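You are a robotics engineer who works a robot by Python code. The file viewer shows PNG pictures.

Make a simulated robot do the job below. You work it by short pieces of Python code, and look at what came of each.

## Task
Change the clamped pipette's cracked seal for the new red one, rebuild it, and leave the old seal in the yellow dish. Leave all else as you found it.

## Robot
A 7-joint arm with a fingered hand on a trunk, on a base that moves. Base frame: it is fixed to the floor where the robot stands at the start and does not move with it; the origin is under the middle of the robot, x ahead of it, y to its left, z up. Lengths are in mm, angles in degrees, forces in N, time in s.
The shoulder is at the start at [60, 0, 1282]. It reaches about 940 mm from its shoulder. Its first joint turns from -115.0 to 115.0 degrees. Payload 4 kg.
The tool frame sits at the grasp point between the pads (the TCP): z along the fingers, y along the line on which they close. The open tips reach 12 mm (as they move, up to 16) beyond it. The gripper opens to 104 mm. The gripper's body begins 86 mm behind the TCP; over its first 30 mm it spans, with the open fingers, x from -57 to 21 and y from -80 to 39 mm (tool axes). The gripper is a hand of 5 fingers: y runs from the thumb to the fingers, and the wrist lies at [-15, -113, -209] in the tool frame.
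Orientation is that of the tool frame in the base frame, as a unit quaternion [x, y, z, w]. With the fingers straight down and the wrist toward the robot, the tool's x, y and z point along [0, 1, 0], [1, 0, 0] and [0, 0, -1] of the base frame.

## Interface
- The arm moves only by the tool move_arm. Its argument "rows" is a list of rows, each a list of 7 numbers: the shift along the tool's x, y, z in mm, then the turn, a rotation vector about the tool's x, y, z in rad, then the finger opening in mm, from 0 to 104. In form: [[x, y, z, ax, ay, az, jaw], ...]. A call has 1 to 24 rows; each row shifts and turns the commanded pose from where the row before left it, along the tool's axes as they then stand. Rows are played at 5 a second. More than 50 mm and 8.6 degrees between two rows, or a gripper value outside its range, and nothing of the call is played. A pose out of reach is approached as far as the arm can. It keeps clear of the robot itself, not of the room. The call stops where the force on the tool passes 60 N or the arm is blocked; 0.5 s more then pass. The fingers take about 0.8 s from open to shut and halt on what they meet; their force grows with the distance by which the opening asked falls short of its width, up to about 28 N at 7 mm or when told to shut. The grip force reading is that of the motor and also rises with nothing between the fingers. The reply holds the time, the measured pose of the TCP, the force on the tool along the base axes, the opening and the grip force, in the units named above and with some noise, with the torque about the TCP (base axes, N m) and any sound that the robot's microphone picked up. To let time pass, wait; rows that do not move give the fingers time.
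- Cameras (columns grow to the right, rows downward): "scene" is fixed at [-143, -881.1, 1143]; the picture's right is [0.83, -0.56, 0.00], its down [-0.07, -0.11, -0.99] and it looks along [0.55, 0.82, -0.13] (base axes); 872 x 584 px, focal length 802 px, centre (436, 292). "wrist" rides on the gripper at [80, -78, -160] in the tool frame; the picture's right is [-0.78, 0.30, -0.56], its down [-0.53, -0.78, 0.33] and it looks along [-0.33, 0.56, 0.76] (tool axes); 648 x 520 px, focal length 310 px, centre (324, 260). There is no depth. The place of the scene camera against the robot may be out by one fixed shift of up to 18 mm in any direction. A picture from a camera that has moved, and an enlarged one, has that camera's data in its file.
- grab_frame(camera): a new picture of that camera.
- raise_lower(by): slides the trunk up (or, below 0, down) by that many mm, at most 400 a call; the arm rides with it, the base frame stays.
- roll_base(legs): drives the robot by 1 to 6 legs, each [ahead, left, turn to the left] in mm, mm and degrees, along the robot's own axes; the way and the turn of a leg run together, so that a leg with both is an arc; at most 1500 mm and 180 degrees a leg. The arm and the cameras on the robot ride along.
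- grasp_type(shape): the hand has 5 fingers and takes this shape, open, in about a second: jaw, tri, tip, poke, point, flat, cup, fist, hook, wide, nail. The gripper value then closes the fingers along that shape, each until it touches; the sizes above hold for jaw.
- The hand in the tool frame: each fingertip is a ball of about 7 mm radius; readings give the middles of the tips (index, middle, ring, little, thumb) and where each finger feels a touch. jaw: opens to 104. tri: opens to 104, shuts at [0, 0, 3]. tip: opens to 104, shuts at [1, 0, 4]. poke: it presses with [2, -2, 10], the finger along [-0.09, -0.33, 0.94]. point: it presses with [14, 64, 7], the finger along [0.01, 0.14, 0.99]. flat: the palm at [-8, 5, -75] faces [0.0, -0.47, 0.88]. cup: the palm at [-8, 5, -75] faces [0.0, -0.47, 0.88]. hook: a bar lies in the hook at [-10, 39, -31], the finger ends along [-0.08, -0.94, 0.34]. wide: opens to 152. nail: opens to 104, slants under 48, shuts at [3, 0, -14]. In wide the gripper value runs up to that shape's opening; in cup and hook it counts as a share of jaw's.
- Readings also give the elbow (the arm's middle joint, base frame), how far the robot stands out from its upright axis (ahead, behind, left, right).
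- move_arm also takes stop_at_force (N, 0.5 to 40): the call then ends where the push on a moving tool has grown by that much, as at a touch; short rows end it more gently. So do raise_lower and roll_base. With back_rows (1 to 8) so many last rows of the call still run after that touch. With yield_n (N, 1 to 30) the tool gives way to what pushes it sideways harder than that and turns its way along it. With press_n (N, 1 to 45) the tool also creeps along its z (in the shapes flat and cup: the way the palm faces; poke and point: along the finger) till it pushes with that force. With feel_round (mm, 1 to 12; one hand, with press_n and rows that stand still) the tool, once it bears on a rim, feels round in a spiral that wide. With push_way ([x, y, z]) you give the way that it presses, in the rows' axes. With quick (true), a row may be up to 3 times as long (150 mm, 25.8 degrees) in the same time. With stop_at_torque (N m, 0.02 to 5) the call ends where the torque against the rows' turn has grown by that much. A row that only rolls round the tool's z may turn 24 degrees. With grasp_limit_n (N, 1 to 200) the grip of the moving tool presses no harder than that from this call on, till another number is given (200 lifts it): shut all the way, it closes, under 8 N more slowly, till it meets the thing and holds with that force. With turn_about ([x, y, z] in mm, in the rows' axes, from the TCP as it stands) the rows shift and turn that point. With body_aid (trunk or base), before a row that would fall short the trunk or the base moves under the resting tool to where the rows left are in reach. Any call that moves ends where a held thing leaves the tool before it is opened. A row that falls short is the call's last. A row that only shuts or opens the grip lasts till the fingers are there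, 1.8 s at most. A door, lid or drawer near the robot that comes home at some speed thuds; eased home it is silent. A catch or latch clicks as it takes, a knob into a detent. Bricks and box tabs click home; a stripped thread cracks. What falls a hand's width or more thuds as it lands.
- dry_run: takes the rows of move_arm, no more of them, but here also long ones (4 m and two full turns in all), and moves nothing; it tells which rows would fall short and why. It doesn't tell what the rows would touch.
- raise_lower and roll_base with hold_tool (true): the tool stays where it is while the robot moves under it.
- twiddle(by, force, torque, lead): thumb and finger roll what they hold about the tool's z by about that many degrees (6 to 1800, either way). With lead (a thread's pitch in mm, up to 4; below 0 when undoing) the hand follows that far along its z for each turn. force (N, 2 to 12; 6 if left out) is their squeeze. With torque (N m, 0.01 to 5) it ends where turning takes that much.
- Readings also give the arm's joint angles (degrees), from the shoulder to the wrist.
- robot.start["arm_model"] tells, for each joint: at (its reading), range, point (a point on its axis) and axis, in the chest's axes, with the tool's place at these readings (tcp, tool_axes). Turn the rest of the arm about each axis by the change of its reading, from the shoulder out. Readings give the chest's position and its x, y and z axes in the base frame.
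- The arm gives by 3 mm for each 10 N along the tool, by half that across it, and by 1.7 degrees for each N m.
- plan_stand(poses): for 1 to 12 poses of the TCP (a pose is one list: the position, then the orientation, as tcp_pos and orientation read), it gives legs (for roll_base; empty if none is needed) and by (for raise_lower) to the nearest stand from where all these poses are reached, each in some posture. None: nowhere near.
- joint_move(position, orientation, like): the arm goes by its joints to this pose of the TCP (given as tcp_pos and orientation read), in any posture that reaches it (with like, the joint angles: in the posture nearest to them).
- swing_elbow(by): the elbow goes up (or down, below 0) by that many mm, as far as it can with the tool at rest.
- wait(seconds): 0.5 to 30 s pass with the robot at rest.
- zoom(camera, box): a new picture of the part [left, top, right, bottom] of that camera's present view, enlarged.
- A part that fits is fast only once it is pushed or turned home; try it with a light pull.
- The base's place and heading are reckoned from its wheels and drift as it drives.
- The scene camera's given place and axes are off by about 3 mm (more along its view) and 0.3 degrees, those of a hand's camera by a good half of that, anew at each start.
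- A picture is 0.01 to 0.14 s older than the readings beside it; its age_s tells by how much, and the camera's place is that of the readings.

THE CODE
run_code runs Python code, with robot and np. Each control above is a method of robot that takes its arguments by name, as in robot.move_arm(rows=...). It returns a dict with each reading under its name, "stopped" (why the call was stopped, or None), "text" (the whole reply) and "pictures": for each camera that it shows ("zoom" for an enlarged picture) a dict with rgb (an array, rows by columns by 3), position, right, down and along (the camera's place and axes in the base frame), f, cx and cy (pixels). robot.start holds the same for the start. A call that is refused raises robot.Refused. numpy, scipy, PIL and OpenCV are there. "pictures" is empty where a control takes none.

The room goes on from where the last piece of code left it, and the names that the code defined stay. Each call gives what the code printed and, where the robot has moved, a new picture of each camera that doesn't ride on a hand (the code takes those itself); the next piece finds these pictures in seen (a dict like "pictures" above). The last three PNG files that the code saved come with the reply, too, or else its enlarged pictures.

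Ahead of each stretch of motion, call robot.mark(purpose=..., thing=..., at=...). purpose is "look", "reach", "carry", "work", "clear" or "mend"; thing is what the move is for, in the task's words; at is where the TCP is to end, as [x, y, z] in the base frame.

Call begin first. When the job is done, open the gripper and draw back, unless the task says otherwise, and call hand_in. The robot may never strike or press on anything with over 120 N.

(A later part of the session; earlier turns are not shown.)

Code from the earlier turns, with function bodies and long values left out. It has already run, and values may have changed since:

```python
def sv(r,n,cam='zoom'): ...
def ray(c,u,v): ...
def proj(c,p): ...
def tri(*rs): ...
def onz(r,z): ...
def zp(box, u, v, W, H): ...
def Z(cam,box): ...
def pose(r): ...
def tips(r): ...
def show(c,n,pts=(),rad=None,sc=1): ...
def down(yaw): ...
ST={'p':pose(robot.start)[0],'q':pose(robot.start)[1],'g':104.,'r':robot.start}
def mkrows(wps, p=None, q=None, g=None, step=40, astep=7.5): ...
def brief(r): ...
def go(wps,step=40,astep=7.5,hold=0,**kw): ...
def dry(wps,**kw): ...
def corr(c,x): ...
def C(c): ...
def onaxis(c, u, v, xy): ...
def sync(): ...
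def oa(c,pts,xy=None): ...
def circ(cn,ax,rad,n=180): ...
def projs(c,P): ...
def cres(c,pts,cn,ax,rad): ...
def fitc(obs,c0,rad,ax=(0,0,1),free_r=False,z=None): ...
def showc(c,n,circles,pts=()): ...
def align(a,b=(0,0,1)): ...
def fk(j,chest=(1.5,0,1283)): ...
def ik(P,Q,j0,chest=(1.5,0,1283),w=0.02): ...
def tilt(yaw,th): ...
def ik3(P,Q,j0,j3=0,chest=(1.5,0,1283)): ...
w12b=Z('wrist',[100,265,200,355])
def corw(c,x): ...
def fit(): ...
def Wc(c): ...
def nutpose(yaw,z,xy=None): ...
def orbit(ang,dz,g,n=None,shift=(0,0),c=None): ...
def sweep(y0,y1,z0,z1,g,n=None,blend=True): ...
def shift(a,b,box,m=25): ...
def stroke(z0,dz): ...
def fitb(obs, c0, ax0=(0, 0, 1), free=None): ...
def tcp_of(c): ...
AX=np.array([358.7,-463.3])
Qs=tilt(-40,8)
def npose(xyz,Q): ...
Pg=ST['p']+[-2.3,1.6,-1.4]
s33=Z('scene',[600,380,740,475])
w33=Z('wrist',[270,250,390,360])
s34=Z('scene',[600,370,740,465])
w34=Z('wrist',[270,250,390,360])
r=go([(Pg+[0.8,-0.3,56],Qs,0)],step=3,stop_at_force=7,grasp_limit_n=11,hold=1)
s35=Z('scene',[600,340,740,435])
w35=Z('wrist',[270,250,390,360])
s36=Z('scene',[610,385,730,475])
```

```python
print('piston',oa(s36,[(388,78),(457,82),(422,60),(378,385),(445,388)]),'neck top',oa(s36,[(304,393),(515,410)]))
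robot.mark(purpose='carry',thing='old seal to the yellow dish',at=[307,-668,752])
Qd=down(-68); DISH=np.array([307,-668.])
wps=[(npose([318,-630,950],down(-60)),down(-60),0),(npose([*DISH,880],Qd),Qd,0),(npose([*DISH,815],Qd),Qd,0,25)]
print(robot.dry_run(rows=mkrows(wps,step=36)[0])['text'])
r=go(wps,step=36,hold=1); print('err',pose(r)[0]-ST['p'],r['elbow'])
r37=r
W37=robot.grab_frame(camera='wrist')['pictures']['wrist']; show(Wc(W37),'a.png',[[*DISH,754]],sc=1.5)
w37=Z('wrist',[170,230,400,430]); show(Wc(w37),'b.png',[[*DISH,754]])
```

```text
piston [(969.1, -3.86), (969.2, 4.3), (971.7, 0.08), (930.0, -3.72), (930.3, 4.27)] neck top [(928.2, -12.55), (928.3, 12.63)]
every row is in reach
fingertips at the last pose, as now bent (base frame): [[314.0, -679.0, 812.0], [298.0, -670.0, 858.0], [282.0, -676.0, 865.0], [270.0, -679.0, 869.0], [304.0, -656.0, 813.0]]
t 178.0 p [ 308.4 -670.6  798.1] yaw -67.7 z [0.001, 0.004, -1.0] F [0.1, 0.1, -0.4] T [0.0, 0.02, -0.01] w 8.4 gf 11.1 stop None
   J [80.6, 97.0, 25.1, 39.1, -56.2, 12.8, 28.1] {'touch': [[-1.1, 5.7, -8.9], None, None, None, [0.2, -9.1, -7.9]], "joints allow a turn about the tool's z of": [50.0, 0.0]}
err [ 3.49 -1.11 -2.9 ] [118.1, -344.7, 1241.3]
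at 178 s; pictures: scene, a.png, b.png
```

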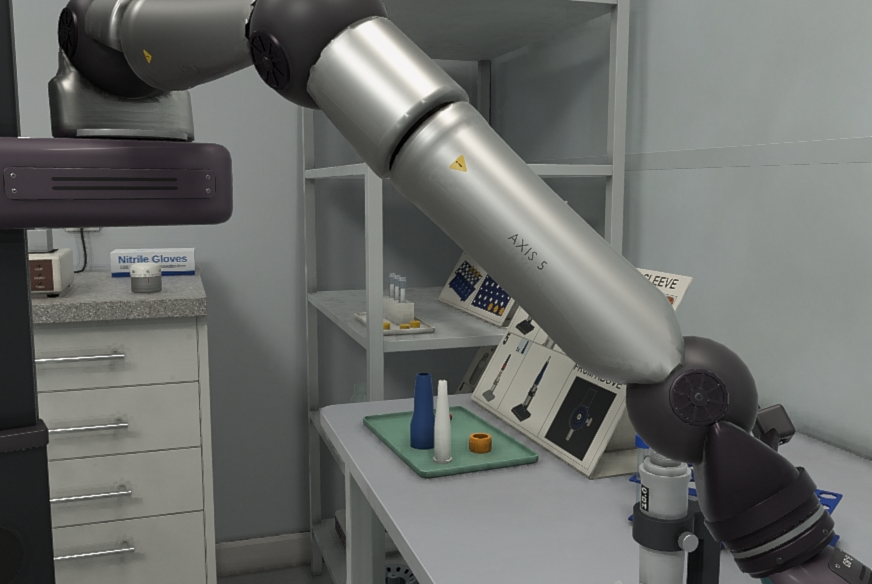

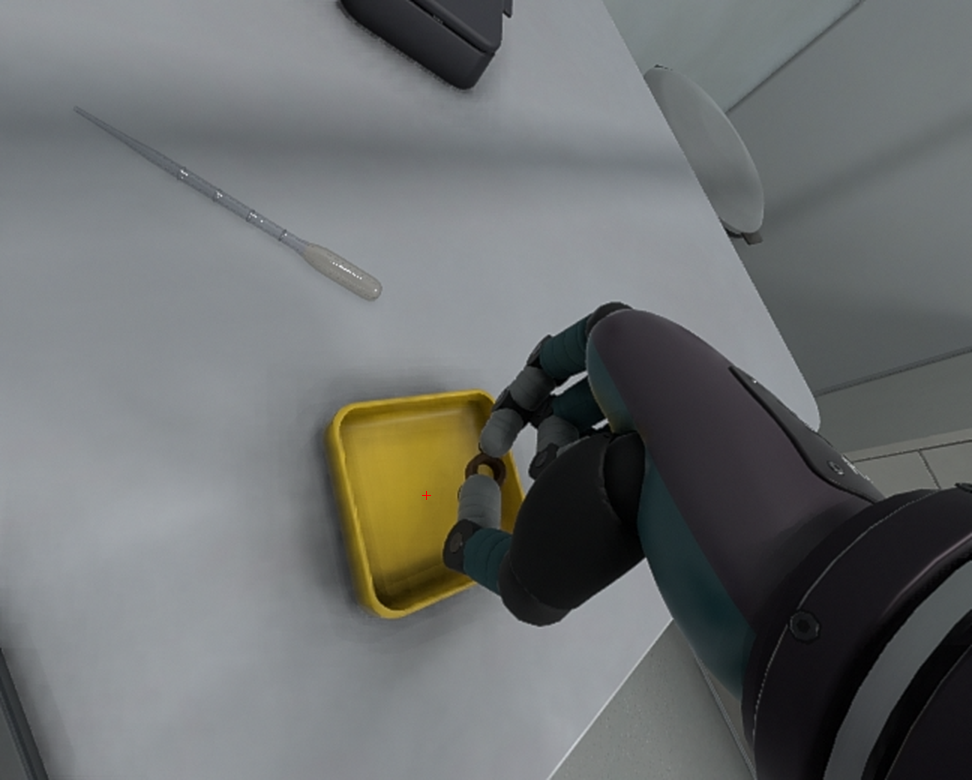

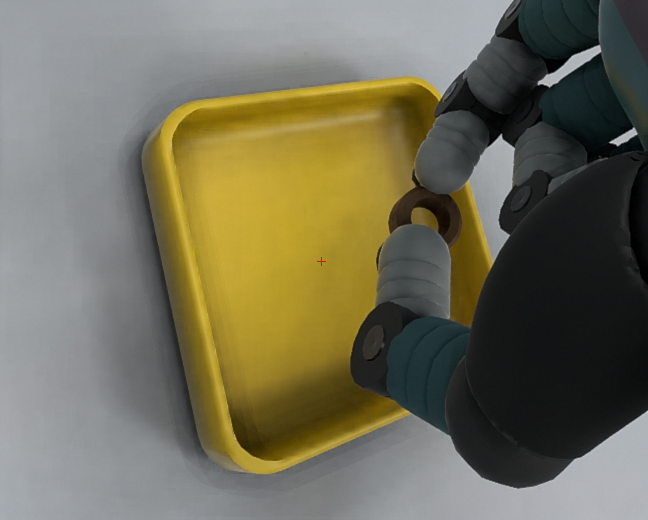

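```python
cs=[tri(ray(Wc(w37),*a_),ray(Wc(w12b),*b_)) for a_,b_ in [((174,113),(240,460)),((428,83),(99,258)),((245,467),(537,255))]]
print(cs); ctr=(cs[1][0]+cs[2][0])/2; print(ctr)
p,q=pose(r37); sealc=p+q.apply([2.5,-1,-7]); print('seal',sealc)
d=np.array([ctr[0]-sealc[0],ctr[1]-sealc[1],0])
P=ST['p']+d+[0,0,(754+4+5)-sealc[2]]
wps=[(ST['p']+d+[0,0,-18],Qd,0,10),(P,Qd,0,4)]
print(robot.dry_run(rows=mkrows(wps)[0])['text'])
assert np.linalg.norm(d)<10
r=go(wps,stop_at_force=2.5); ST['q']=Qd
w38=Z('wrist',[170,200,430,430]); show(Wc(w38),'b.png',[[*DISH,754]])
```

```text
[(array([ 362.11, -648.34,  781.6 ]), [0.38, 0.38]), (array([ 327.57, -714.62,  782.76]), [0.54, 0.54]), (array([ 288.25, -613.96,  772.53]), [2.14, 2.14])]
[ 307.91 -664.29  777.64]
seal [ 310.33 -668.76  805.11]
every row is in reach
fingertips at the last pose, as now bent (base frame): [[311.0, -675.0, 770.0], [296.0, -666.0, 816.0], [280.0, -671.0, 823.0], [268.0, -674.0, 827.0], [302.0, -652.0, 771.0]]
t 180.5 p [ 304.7 -665.1  758.4] yaw -67.9 z [0.002, 0.002, -1.0] F [-0.2, 0.4, -0.1] T [0.02, -0.01, -0.02] w 8.6 gf 11.0 stop None
   J [79.9, 103.9, 27.4, 31.9, -55.3, 12.6, 24.0] {'touch': [[0.3, 7.0, -8.1], None, None, None, [0.3, -8.8, -8.0]], "joints allow a turn about the tool's z of": [0.0, 0.0]}
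at 180 s; pictures: scene, b.png
```

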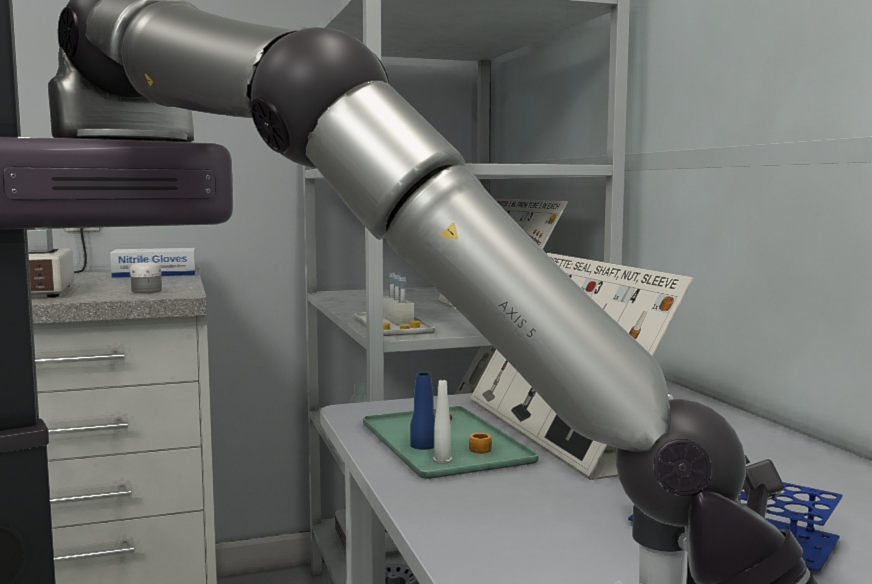

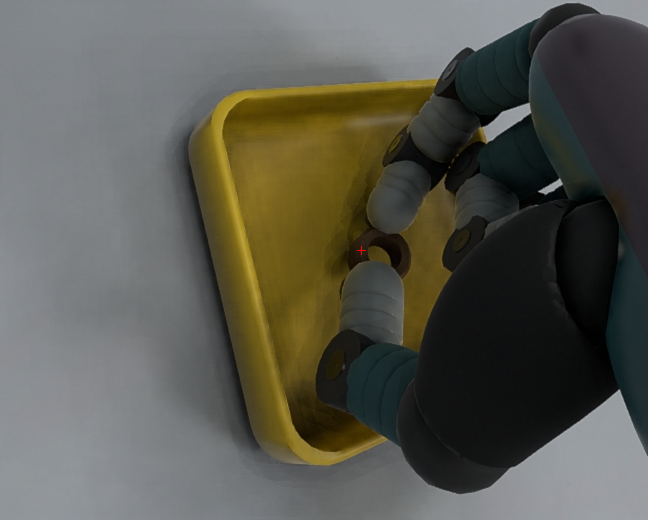

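```python
robot.mark(purpose='clear',thing='old seal in the yellow dish',at=[300,-650,860])
r=go([(ST['p']+[0,0,-2],Qd,0),(ST['p']+[0,0,-2],Qd,23)],hold=2)
print(r['fingertips'])
r=go([(ST['p']+[0,0,40],Qd,24,20),(ST['p']+[-5,15,110],down(-62),27)])
W39=robot.grab_frame(camera='wrist')['pictures']['wrist']; show(Wc(W39),'a.png',sc=1.5)
```

```text
t 182.2 p [ 305.1 -664.8  756.8] yaw -67.9 z [0.002, 0.002, -1.0] F [-0.1, 0.0, -0.7] T [0.01, 0.03, -0.01] w 23.8 gf 0.0 stop None
   J [79.9, 104.4, 27.9, 31.2, -55.2, 12.7, 23.3] {'mean force': [-0.32, -0.35, 0.25], "joints allow a turn about the tool's z of": [0.0, 0.0]}
[[3.0, 19.6, -14.3], [-8.1, -4.2, -47.1], [-24.6, -7.4, -56.3], [-37.0, -7.5, -62.4], [2.6, -19.1, -14.8]]
t 183.7 p [ 298.9 -649.6  868.1] yaw -62.0 z [0.0, -0.002, -1.0] F [-0.6, 0.2, 0.0] T [-0.02, 0.02, 0.0] w 26.5 gf 0.2 stop None
   J [85.0, 83.7, 24.8, 56.9, -59.1, 9.6, 28.4] {"joints allow a turn about the tool's z of": [80.0, 0.0]}
at 184 s; pictures: scene, a.png
```

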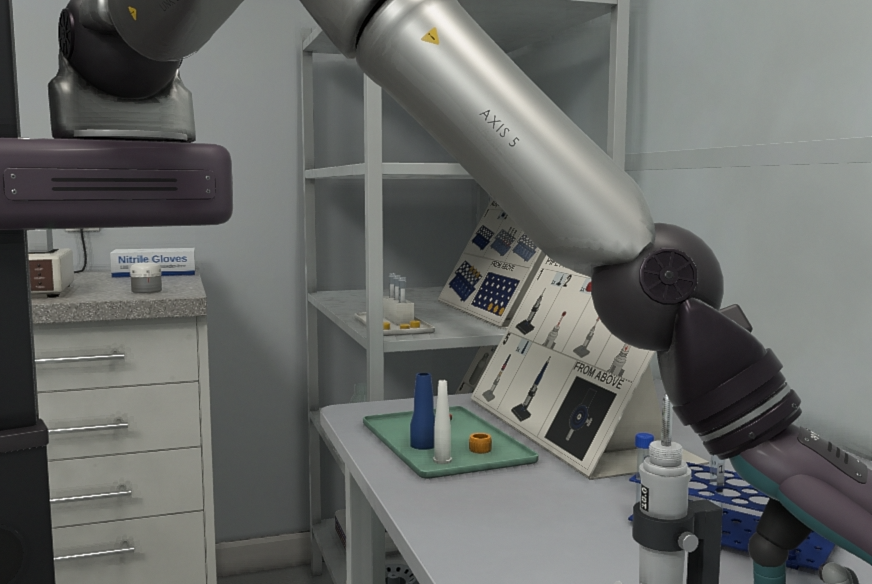

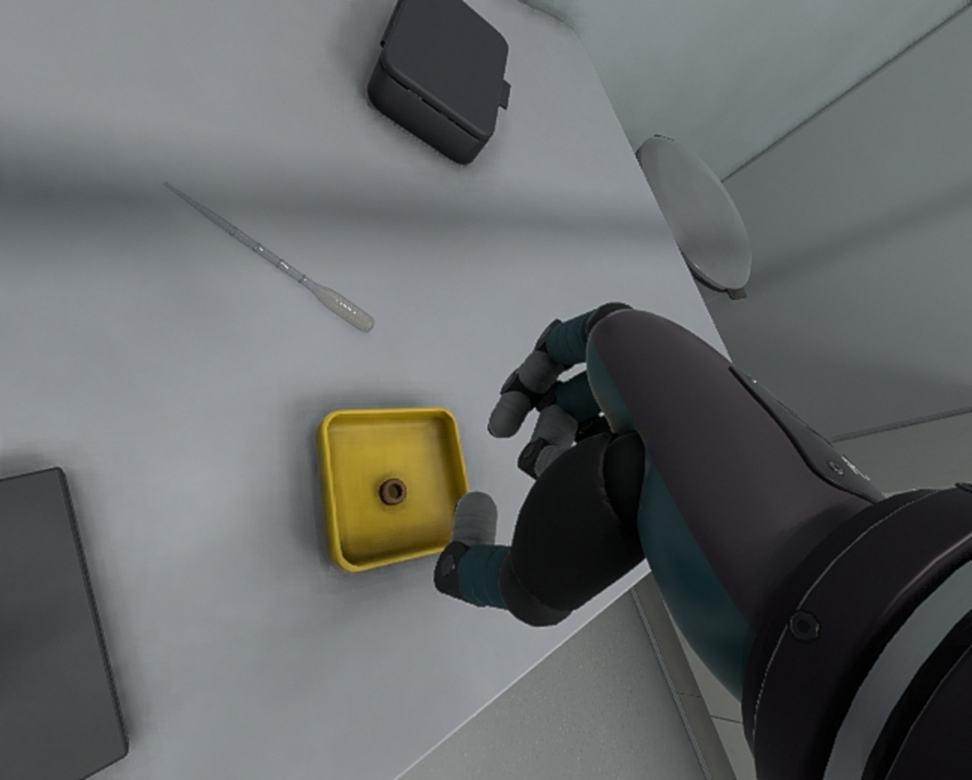

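```python
robot.mark(purpose='reach',thing='new red seal',at=[591,180,749])
SEAL=np.array([590.8,180.5]); Qr=tilt(0,5); NC=np.array([2.8,-0.6,-14.0])
wps=[([290,-580,1005],down(-55),27),([340,-330,1020],down(-38),27),([560,110,930],tilt(-3,4),27),(npose([*SEAL,850],Qr),Qr,27)]
print(robot.dry_run(rows=mkrows(wps,step=48)[0])['text'])
r=go(wps,step=48)
r=go([(npose([*SEAL,783],Qr),Qr,27,23)],hold=2); print('err',pose(r)[0]-ST['p'],r['elbow'],r['fingertips'])
r40=r
w40=Z('wrist',[260,255,380,365]); showc(Wc(w40),'a.png',[([*SEAL,762.4],(0,0,1),4.5)],tips(r))
s40=Z('scene',[410,365,500,435]); showc(C(s40),'b.png',[([*SEAL,762.4],(0,0,1),7)],tips(r))
```

```text
every row is in reach
fingertips at the last pose, as now bent (base frame): [[612.0, 180.0, 849.0], [588.0, 166.0, 881.0], [585.0, 149.0, 888.0], [583.0, 137.0, 894.0], [571.0, 179.0, 850.0]]
t 190.0 p [594.5 180.  837.4] yaw -0.1 z [0.004, 0.089, -0.996] F [0.5, 0.6, -0.2] T [-0.04, -0.02, -0.02] w 26.5 gf 0.0 stop None
   J [-22.1, 74.0, -3.6, 88.4, 18.0, -19.7, 5.0] {"joints allow a turn about the tool's z of": [70.0, -160.0]}
t 191.1 p [592.9 178.  769.8] yaw -0.1 z [0.001, 0.089, -0.996] F [-0.6, 0.0, 1.2] T [0.0, 0.02, 0.01] w 26.5 gf 0.1 stop None
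   J [-21.0, 84.7, -2.7, 80.0, 17.1, -22.1, 5.3] {'mean force': [0.61, -0.25, -0.28], "joints allow a turn about the tool's z of": [20.0, -40.0]}
err [ 1.5  -0.93  0.99] [384.2, 122.2, 1314.7] [[3.0, 19.7, -14.1], [-8.1, -4.2, -47.1], [-25.2, -7.8, -55.2], [-36.2, -9.2, -62.2], [1.1, -19.9, -15.1]]
at 191 s; pictures: scene, a.png, b.png
```

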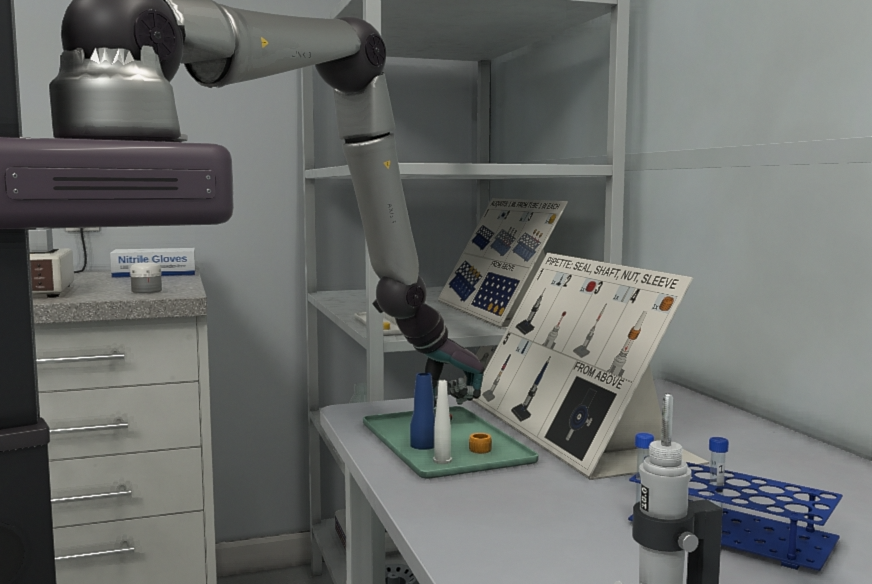

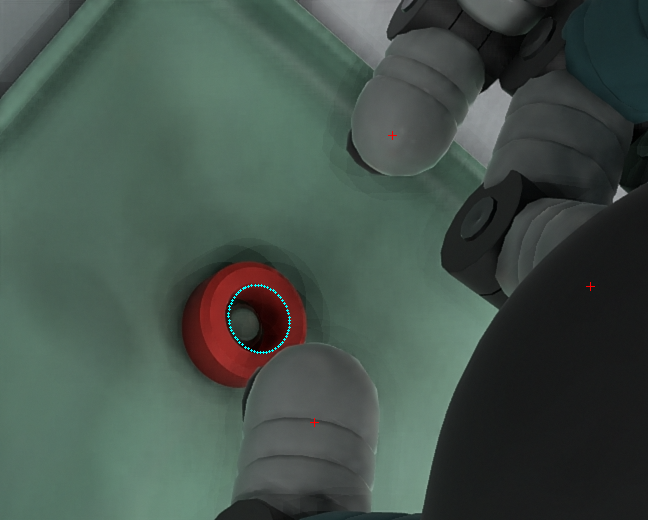

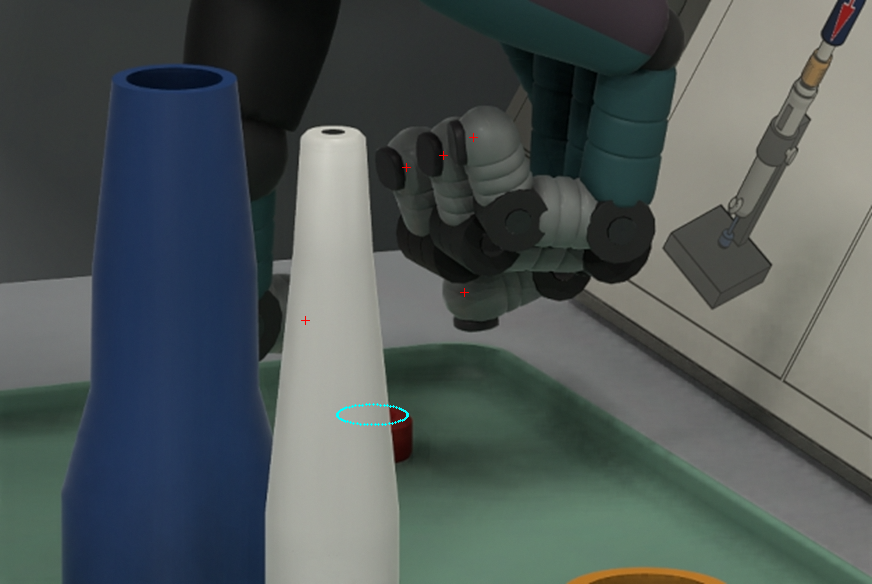

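```python
cnO,aO=fitb([(Wc(w35),[(278,300),(281,275),(305,264),(330,278),(341,305),(336,325)],0,4.5),(Wc(w35),[(340,262),(357,290),(361,315),(350,345)],-1.2,8.0),
 (C(s35),[(380,185),(415,182),(450,186),(415,207),(380,204),(460,205)],0,7.0),(C(s35),[(360,254),(385,260),(415,262),(450,260),(472,255)],-8.2,7.2)],[358,-463,989])
p,q=tcp_of(w35); print('old seal in tool',q.inv().apply(cnO-p),q.inv().apply(aO))
p,q=tcp_of(w40); print('tcp by picture',p,'reading',pose(r40)[0],'cmd',ST['p'])
print('seal top in tool now',q.inv().apply(np.array([*SEAL,762.4])-p))
```

```text
centre [ 359.09 -461.81  989.92] axis [0.011, 0.029, 1.0] tilt 1.8 rms 0.33
old seal in tool [  1.37  -0.57 -11.12] [ 0.17 -0.01 -0.99]
tcp by picture [594.18 176.78 770.07] reading [592.9 178.  769.8] cmd [591.4  178.93 768.81]
seal top in tool now [ 3.01 -3.4   7.97]
at 191 s; pictures: none, as the robot has not moved
```

```python
Pg=ST['p']+[-1.8,1.7,0]
r=go([(Pg+[0,0,-12],Qr,26,4),(Pg+[0,0,-26],Qr,26,2)],stop_at_force=2)
ST['q']=Qr
w41=Z('wrist',[260,255,380,365]); showc(Wc(w41),'a.png',[([*SEAL,762.4],(0,0,1),4.5)],tips(r))
p,q=tcp_of(w41); print('tcp by picture',p,'reading',pose(r)[0],'cmd',Pg, r['fingertips'])
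s41=Z('scene',[410,365,500,435]); showc(C(s41),'b.png',[([*SEAL,762.4],(0,0,1),7)],tips(r))
```

```text
t 193.7 p [591.5 179.6 749. ] yaw -0.1 z [0.004, 0.089, -0.996] F [-1.5, 0.6, 0.3] T [-0.04, -0.06, 0.0] w 26.0 gf 0.0 stop stopped in row 11: the force on the tool changed by as much as was asked; the commanded pose now lies on the row's line, as far along as the tool got
   J [-21.4, 88.1, -2.7, 77.1, 17.7, -22.7, 5.4] {'touch': [[-0.9, 41.0, -15.1], None, None, None, None], "joints allow a turn about the tool's z of": [20.0, -40.0], 'stopped in row 11': "the force on the tool changed by as much as was asked; the commanded pose now lies on the row's line, as far along as the tool got"}
tcp by picture [591.51 180.02 748.06] reading [591.5 179.6 749. ] cmd [589.6  180.63 768.81] [[2.2, 20.2, -14.3], [-8.1, -4.2, -47.1], [-25.2, -7.8, -55.2], [-36.2, -9.2, -62.2], [1.1, -19.9, -15.1]]
at 194 s; pictures: scene, a.png, b.png
```

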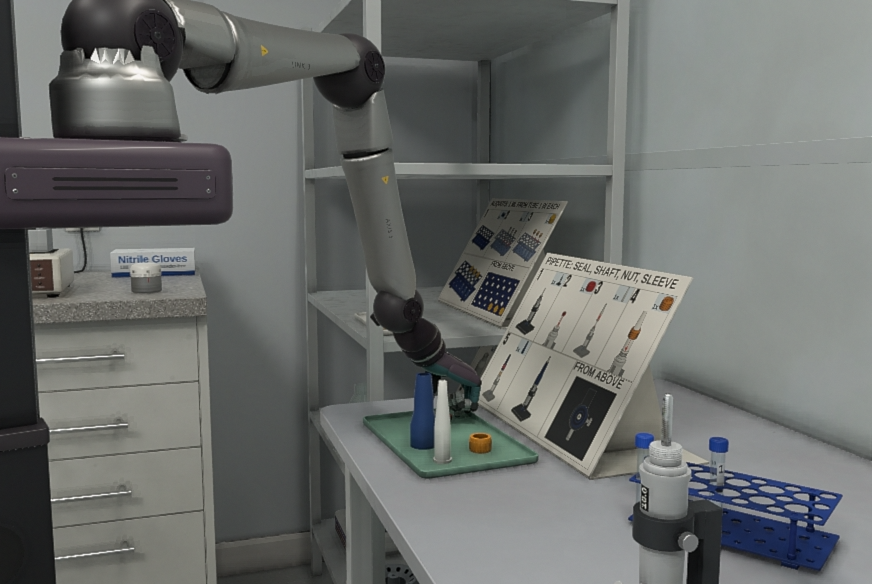

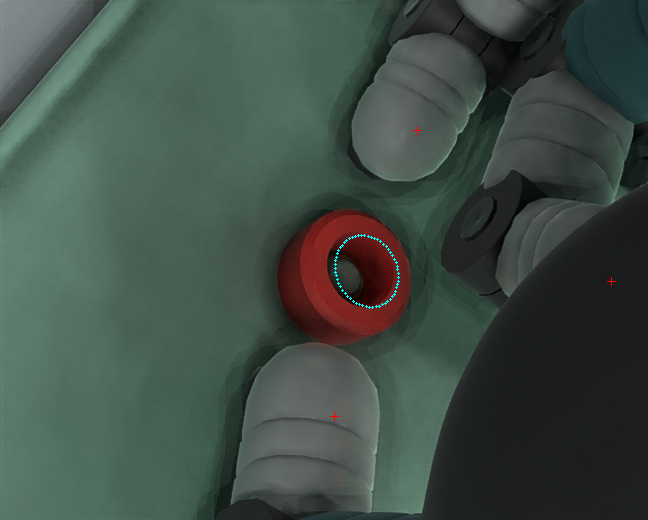

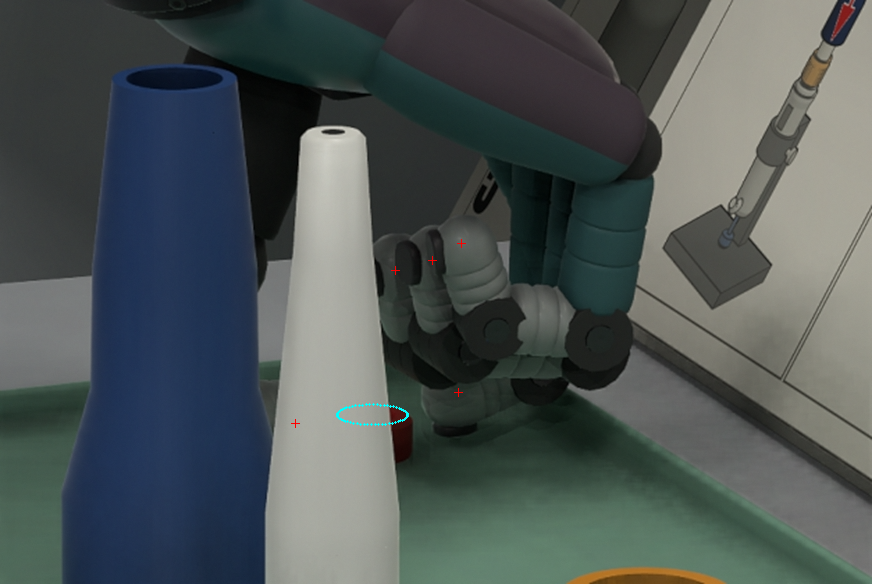

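```python
ST['p']=np.array([Pg[0],Pg[1],748.6])
r=robot.move_arm(rows=[[0,0,0,0,0,0,0]]*3,grasp_limit_n=6,press_n=2); brief(r); print(r['fingertips']); ST['g']=0
pz=pose(r)[0][2]
w42=Z('wrist',[260,255,380,365]); show(Wc(w42),'a.png',tips(r))
assert r['touch'][0] is not None and r['touch'][4] is not None
ST['p']=np.array([Pg[0],Pg[1],pz-0.5])
robot.mark(purpose='carry',thing='new red seal to the piston',at=[359,-463,925])
r=go([(ST['p']+[0,0,24],Qr,0,8)],grasp_limit_n=8); print(r['fingertips'])
w43=Z('wrist',[260,255,380,365]); show(Wc(w43),'b.png',tips(r))
```

```text
t 195.6 p [591.9 179.7 749.5] yaw -0.1 z [0.004, 0.089, -0.996] F [0.2, -0.2, 2.6] T [0.02, -0.03, 0.02] w 9.0 gf 5.8 stop None
   J [-21.4, 88.1, -2.7, 77.1, 17.7, -22.6, 5.4] {'mean force': [-0.87, -0.55, 2.97], 'touch': [[0.3, 5.5, -8.9], None, None, None, [1.9, -8.3, -9.9]], "joints allow a turn about the tool's z of": [20.0, -40.0]}
[[3.0, 11.5, -13.4], [-8.3, -3.7, -55.1], [-24.9, -6.8, -62.9], [-36.3, -6.3, -69.4], [2.9, -13.7, -15.0]]
t 196.8 p [590.6 180.1 771.8] yaw -0.1 z [0.004, 0.089, -0.996] F [-0.8, -0.2, 0.9] T [0.01, 0.01, -0.01] w 8.8 gf 7.9 stop None
   J [-21.5, 84.3, -2.7, 80.6, 17.7, -22.4, 5.3] {'touch': [[-0.1, 6.1, -7.6], None, None, None, [0.8, -9.7, -10.0]], "joints allow a turn about the tool's z of": [20.0, -40.0]}
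[[3.0, 11.5, -13.4], [-7.9, -3.7, -58.5], [-24.7, -5.6, -66.2], [-37.3, -6.3, -69.8], [2.9, -13.7, -15.0]]
at 197 s; pictures: scene, a.png, b.png
```

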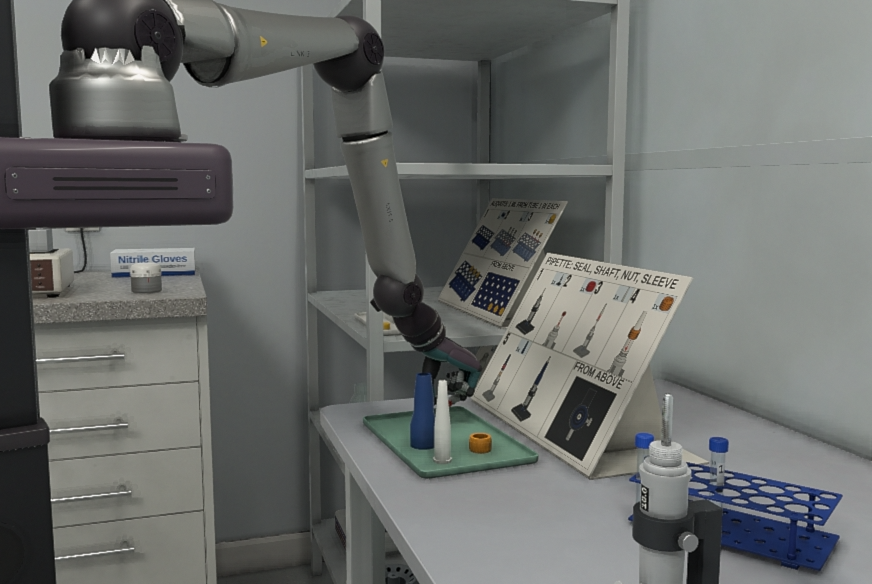

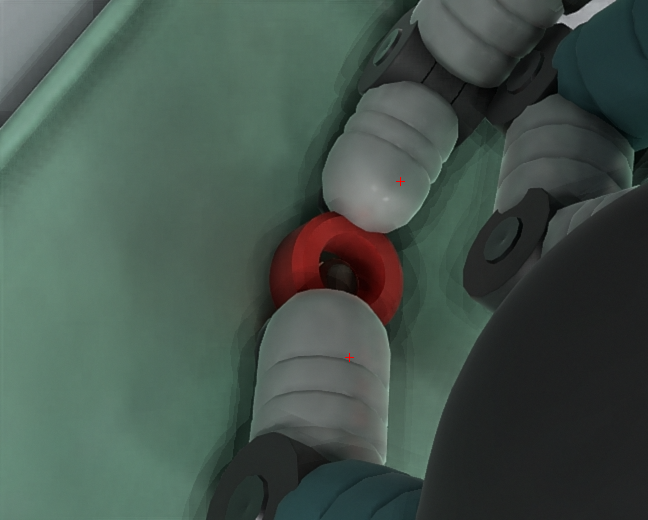

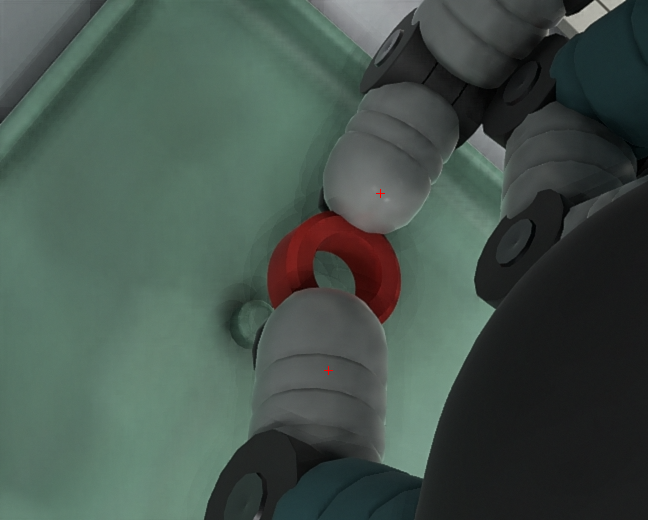

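```python
Qs=tilt(-35,6); SB=np.array([1.5,-0.6,-4.0]); PT_=np.array([359.0,-463.2,971.6])
hov=PT_+[0,0,7]-Qs.apply(SB)
wps=[(ST['p']+[-5,-10,140],Qr,0),([400,-330,1025],tilt(-28,6),0),(hov+[0,0,35],Qs,0,36),(hov,Qs,0,9)]
print(robot.dry_run(rows=mkrows(wps,step=44)[0])['text'])
r=go(wps,step=44)
r=robot.wait(seconds=0.6); brief(r); print('err',pose(r)[0]-ST['p'],r['fingertips']); r44=r
s44=Z('scene',[620,350,720,420]); show(C(s44),'b.png')
w44=Z('wrist',[275,270,365,350]); show(Wc(w44),'a.png',[PT_])
```

```text
Traceback (most recent call last):
  File "code62", line 5, in <module>
    print(robot.dry_run(rows=mkrows(wps,step=44)[0])['text'])
          ~~~~~~~~~~~~~^^^^^^^^^^^^^^^^^^^^^^^^^^^^^
Refused: the rows must be a list of 1 to 24 entries
at 197 s; pictures: none, as the robot has not moved
```

```python
print(robot.dry_run(rows=mkrows(wps,step=1000,astep=90)[0])['text'])
r=go(wps[:3],step=44)
r=go(wps[3:],hold=2); print('err',pose(r)[0]-ST['p'],r['fingertips']); r44=r
s44=Z('scene',[620,350,720,420]); show(C(s44),'b.png')
w44=Z('wrist',[275,270,365,350]); show(Wc(w44),'a.png',[PT_])
```

```text
every row is in reach
fingertips at the last pose, as now bent (base frame): [[370.0, -470.0, 987.0], [350.0, -475.0, 1031.0], [338.0, -488.0, 1036.0], [330.0, -498.0, 1039.0], [350.0, -456.0, 989.0]]
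t 202.2 p [ 360.6 -465.1 1009.3] yaw -34.9 z [0.066, 0.086, -0.994] F [-0.4, 0.8, 0.4] T [-0.02, 0.03, 0.0] w 8.9 gf 7.8 stop None
   J [101.6, 64.8, 50.1, 95.4, -66.0, 14.2, 15.1] {'touch': [[0.0, 5.6, -8.4], None, None, None, [2.7, -9.4, -10.5]], "joints allow a turn about the tool's z of": [200.0, -160.0]}
t 203.4 p [ 362.1 -464.2  973.4] yaw -34.9 z [0.066, 0.086, -0.994] F [-0.3, 1.0, -0.1] T [0.0, 0.01, -0.01] w 8.8 gf 8.1 stop None
   J [98.0, 66.9, 44.3, 93.8, -67.7, 9.2, 17.2] {'mean force': [-0.17, 0.37, -0.33], 'touch': [[0.4, 6.1, -7.6], None, None, None, [2.6, -9.3, -9.8]], "joints allow a turn about the tool's z of": [0.0, -160.0]}
err [ 3.22  0.22 -1.07] [[3.8, 10.9, -12.9], [-7.9, -3.7, -58.5], [-24.7, -5.6, -66.2], [-37.3, -6.3, -69.8], [2.9, -13.7, -15.0]]
at 203 s; pictures: scene, b.png, a.png
```

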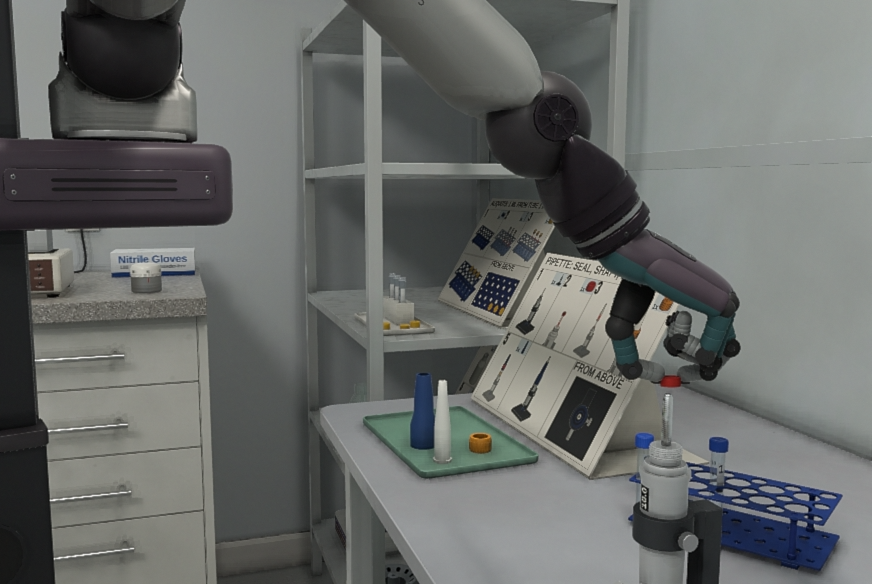

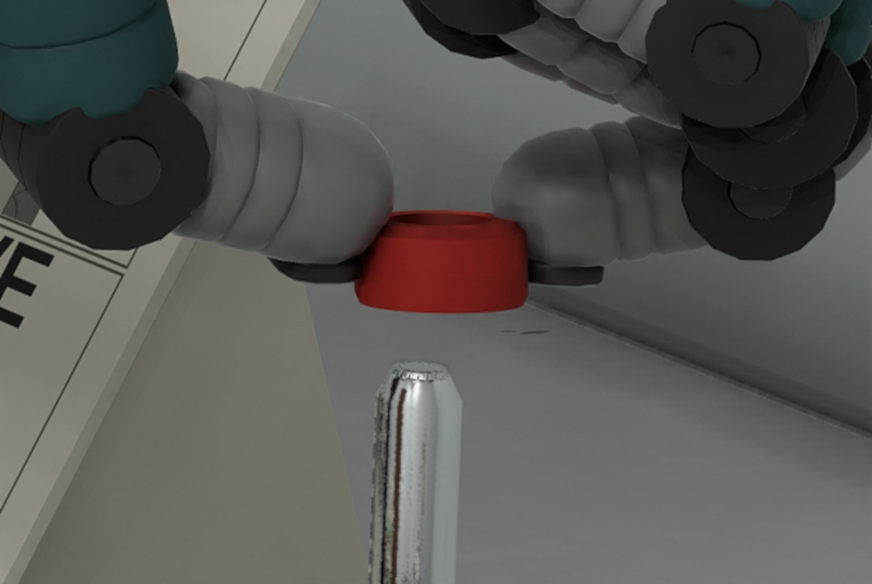

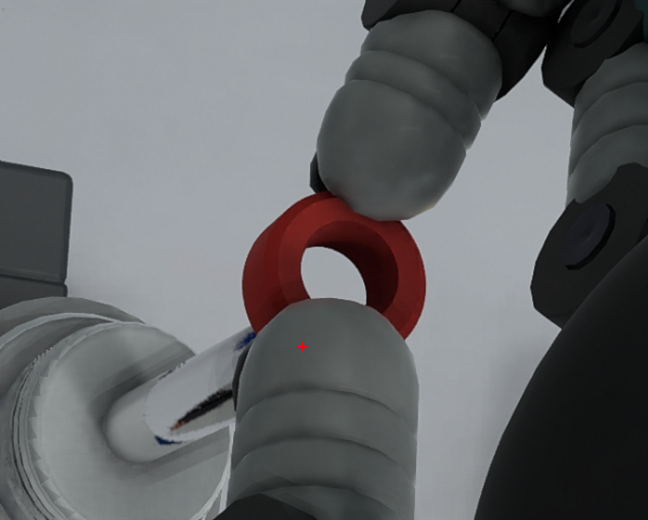

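```python
cnR,aR=fitb([(Wc(w44),[(301,275),(307,238),(325,221),(350,222),(380,243),(398,285),(392,315)],0,4.5),
 (Wc(w44),[(410,230),(423,262),(426,295),(415,328)],-1.0,8.0),(Wc(w44),[(243,285),(248,255),(250,322)],-7.2,8.0),
 (C(s44),[(389,219),(410,212),(443,211),(480,214),(497,220),(470,226),(440,226),(410,224)],0,4.5),(C(s44),[(365,304),(400,311),(440,313),(490,312),(518,308)],-8.2,7.2)],[362,-463,986])
showc(Wc(w44),'a.png',[(cnR,aR,4.5),(cnR-aR,aR,8),(cnR-7.2*aR,aR,8),(cnR-8.2*aR,aR,4.5),([*PT_[:2],930],(0,0,1),4),([*PT_[:2],969],(0,0,1),4),([*PT_[:2],930],(0,0,1),11.3)])
showc(C(s44),'b.png',[(cnR,aR,4.5),(cnR-aR,aR,8),(cnR-8.2*aR,aR,7.2),(PT_,(0,0,1),2.6)])
pb=fitc([(Wc(w44),[(104,428),(112,402),(110,448),(128,461)]),(C(s36),[(378,388),(412,399),(445,390)])],[359,-463,930],4.0)
print('bottom',cnR-8.2*aR, 'scene lateral tip',oa(s44,[(420,368)]),'seal',oa(s44,[(441,300)]))
```

```text
centre [ 362.89 -462.    985.52] axis [0.042, 0.1, 0.994] tilt 6.3 rms 0.30
fit [ 359.34 -463.65  929.64    4.  ] rms 0.24
bottom [ 362.54 -462.83  977.37] scene lateral tip [(971.8, 0.25)] seal [(978.6, 1.94)]
at 203 s; pictures: a.png, b.png
```

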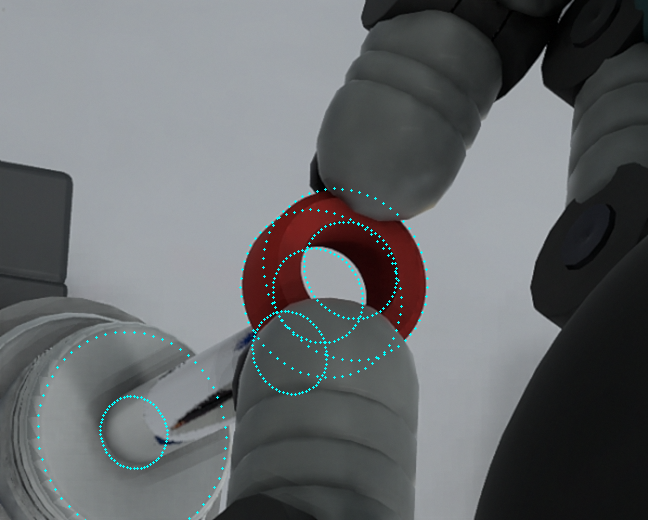

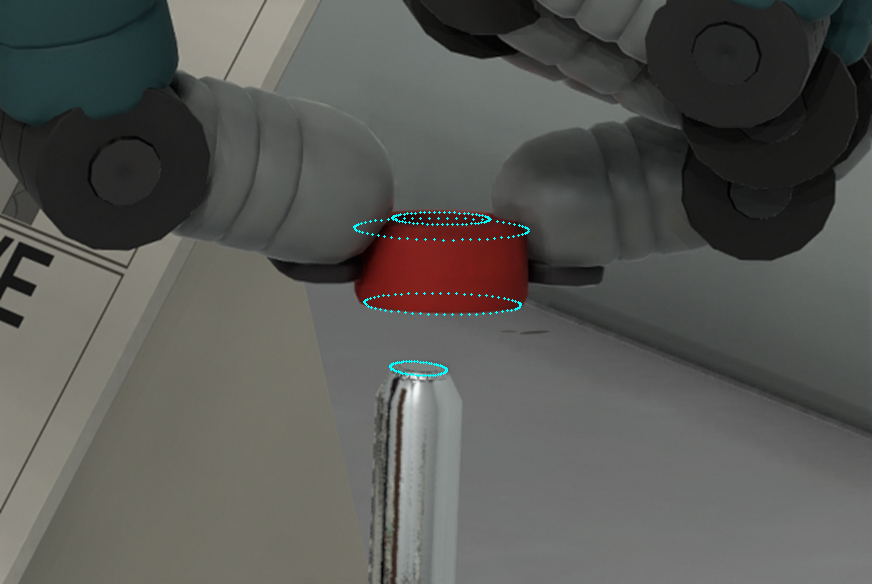

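```python
PT_=np.array([359.3,-463.5,971.6])
botR=cnR-8.2*aR; p,q=tcp_of(w44); Rc=align(0.85*aR+0.15*np.array([0,0,1.]))
Qs2=Rc*ST['q']; SBt=q.inv().apply(botR-p); print(SBt)
cmdbot=ST['p']+ST['q'].apply(SBt); newbot=cmdbot+[-2.2,-0.6,-3.3]
r=go([(newbot-Qs2.apply(SBt),Qs2,0)],step=2,astep=2,hold=2); print('err',pose(r)[0]-ST['p'])
s45=Z('scene',[620,350,720,420]); show(C(s45),'b.png')
w45=Z('wrist',[275,270,365,350]); p,q=tcp_of(w45); print(p+q.apply(SBt))
showc(Wc(w45),'a.png',[(p+q.apply(SBt),(0,0,1),4.5),([*PT_[:2],929.7],(0,0,1),4),([*PT_[:2],969],(0,0,1),4)])
```

```text
[ 2.07 -0.56 -3.93]
t 204.7 p [ 359.2 -465.4  970.4] yaw -34.7 z [0.096, 0.169, -0.981] F [0.5, 0.1, 0.0] T [0.04, -0.03, 0.02] w 8.7 gf 8.2 stop None
   J [104.5, 74.8, 54.0, 90.7, -63.2, 18.0, 6.9] {'mean force': [0.35, 0.34, 0.0], 'touch': [[0.1, 6.0, -7.6], None, None, None, [0.7, -10.1, -9.1]], "joints allow a turn about the tool's z of": [200.0, -130.0]}
err [ 2.37 -0.74 -0.62]
[ 359.92 -463.25  974.89]
at 205 s; pictures: scene, b.png, a.png
```

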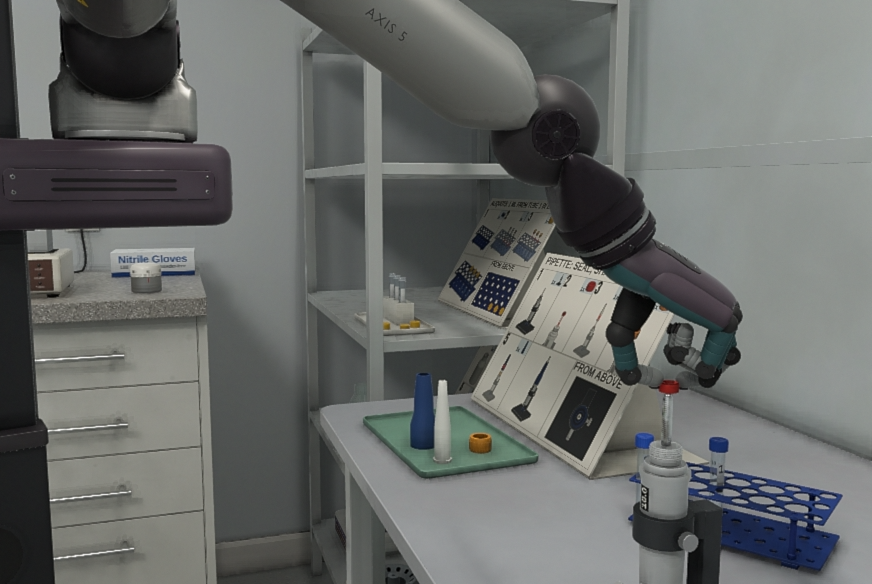

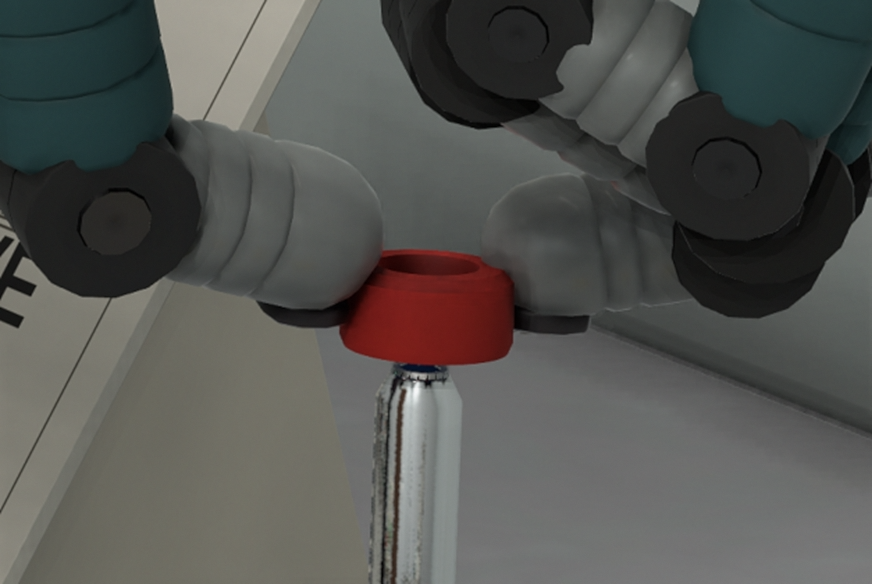

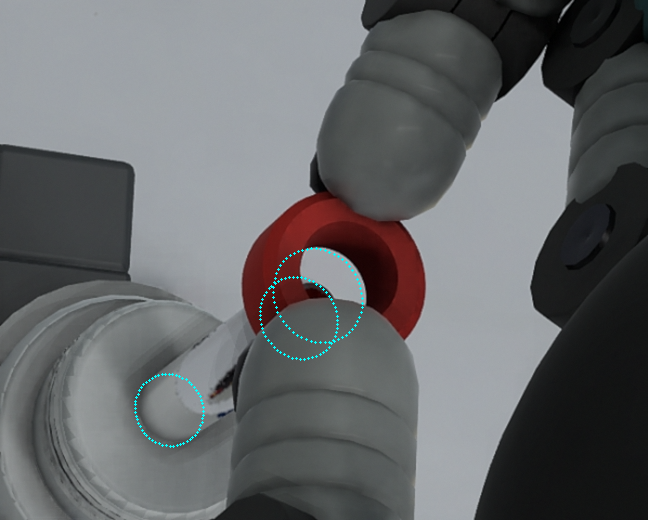

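```python
robot.mark(purpose='work',thing='slide the new red seal down the piston',at=[359,-465,926])
pc=ST['p']+[-0.5,0,0]
r=go([(pc+[0,0,-16],Qs2,0)],step=1.6,stop_at_force=3.5); print('err',pose(r)[0]-ST['p'])
s46=Z('scene',[610,360,730,460]); show(C(s46),'b.png')
w46=Z('wrist',[275,260,375,350]); show(Wc(w46),'a.png')
```

```text
t 207.3 p [ 358.6 -464.7  955.2] yaw -34.7 z [0.099, 0.171, -0.98] F [0.4, -1.6, 1.0] T [0.01, 0.01, 0.01] w 8.7 gf 8.4 stop None
   J [103.8, 76.1, 52.5, 90.0, -63.7, 16.5, 6.7] {'touch': [[-0.2, 6.8, -7.7], None, None, None, [1.5, -9.5, -9.5]], "joints allow a turn about the tool's z of": [200.0, -130.0]}
err [ 2.27 -0.04  0.18]
at 207 s; pictures: scene, b.png, a.png
```

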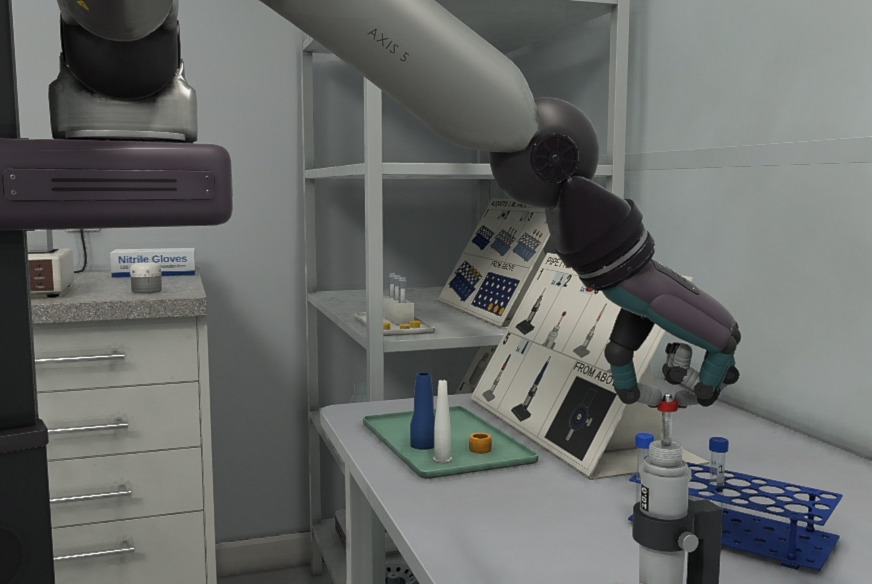

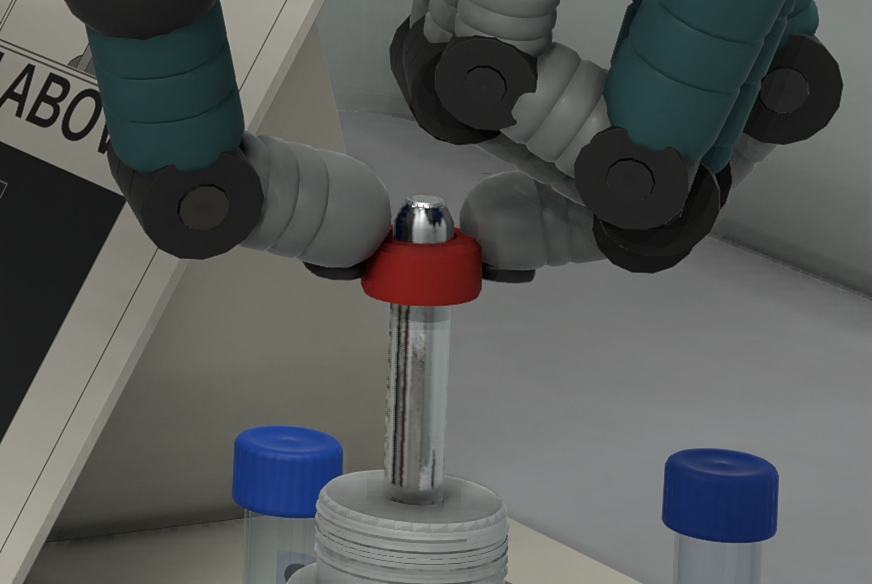

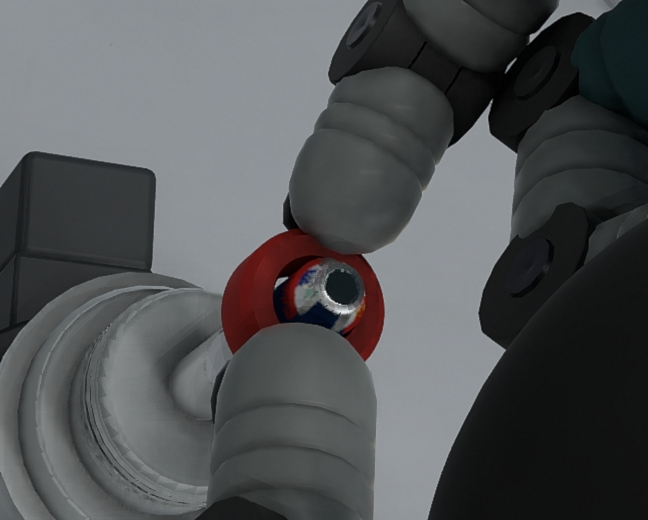

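```python
pc=ST['p']+[0,-0.5,0]
r=go([(pc+[0,0,-22],Qs2,0,3),(pc+[0,0,-35],Qs2,0,1.3)],stop_at_force=7); print('err',pose(r)[0]-ST['p']); print(r['text'][-300:])
s47=Z('scene',[610,380,730,470]); show(C(s47),'b.png')
w47=Z('wrist',[275,250,385,350]); show(Wc(w47),'a.png')
```

```text
t 211.2 p [ 357.1 -465.8  926.5] yaw -34.7 z [0.099, 0.171, -0.98] F [-0.7, 0.8, 3.3] T [0.03, -0.04, -0.03] w 9.5 gf 8.0 stop stopped in row 17: the force on the tool changed by as much as was asked; the commanded pose now lies on the row's line, as far along as the tool got
   J [102.3, 79.1, 50.1, 87.7, -64.1, 14.4, 5.7] {'touch': [[-0.1, 5.8, -8.1], None, None, None, [0.9, -8.9, -9.6]], "joints allow a turn about the tool's z of": [190.0, -120.0], 'stopped in row 17': "the force on the tool changed by as much as was asked; the commanded pose now lies on the row's line, as far along as the tool got"}
err [0. 0. 0.]
 [407.0, 276.0, 276.0, 544.0]
chest position: [0.5, -1.4, 1281.6]
chest axes: [[1.0, -0.0001, 0.0001], [0.0001, 1.0, 0.0011], [-0.0001, -0.0011, 1.0]]
stopped in row 17: the force on the tool changed by as much as was asked; the commanded pose now lies on the row's line, as far along as the tool got
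at 211 s; pictures: scene, b.png, a.png
```

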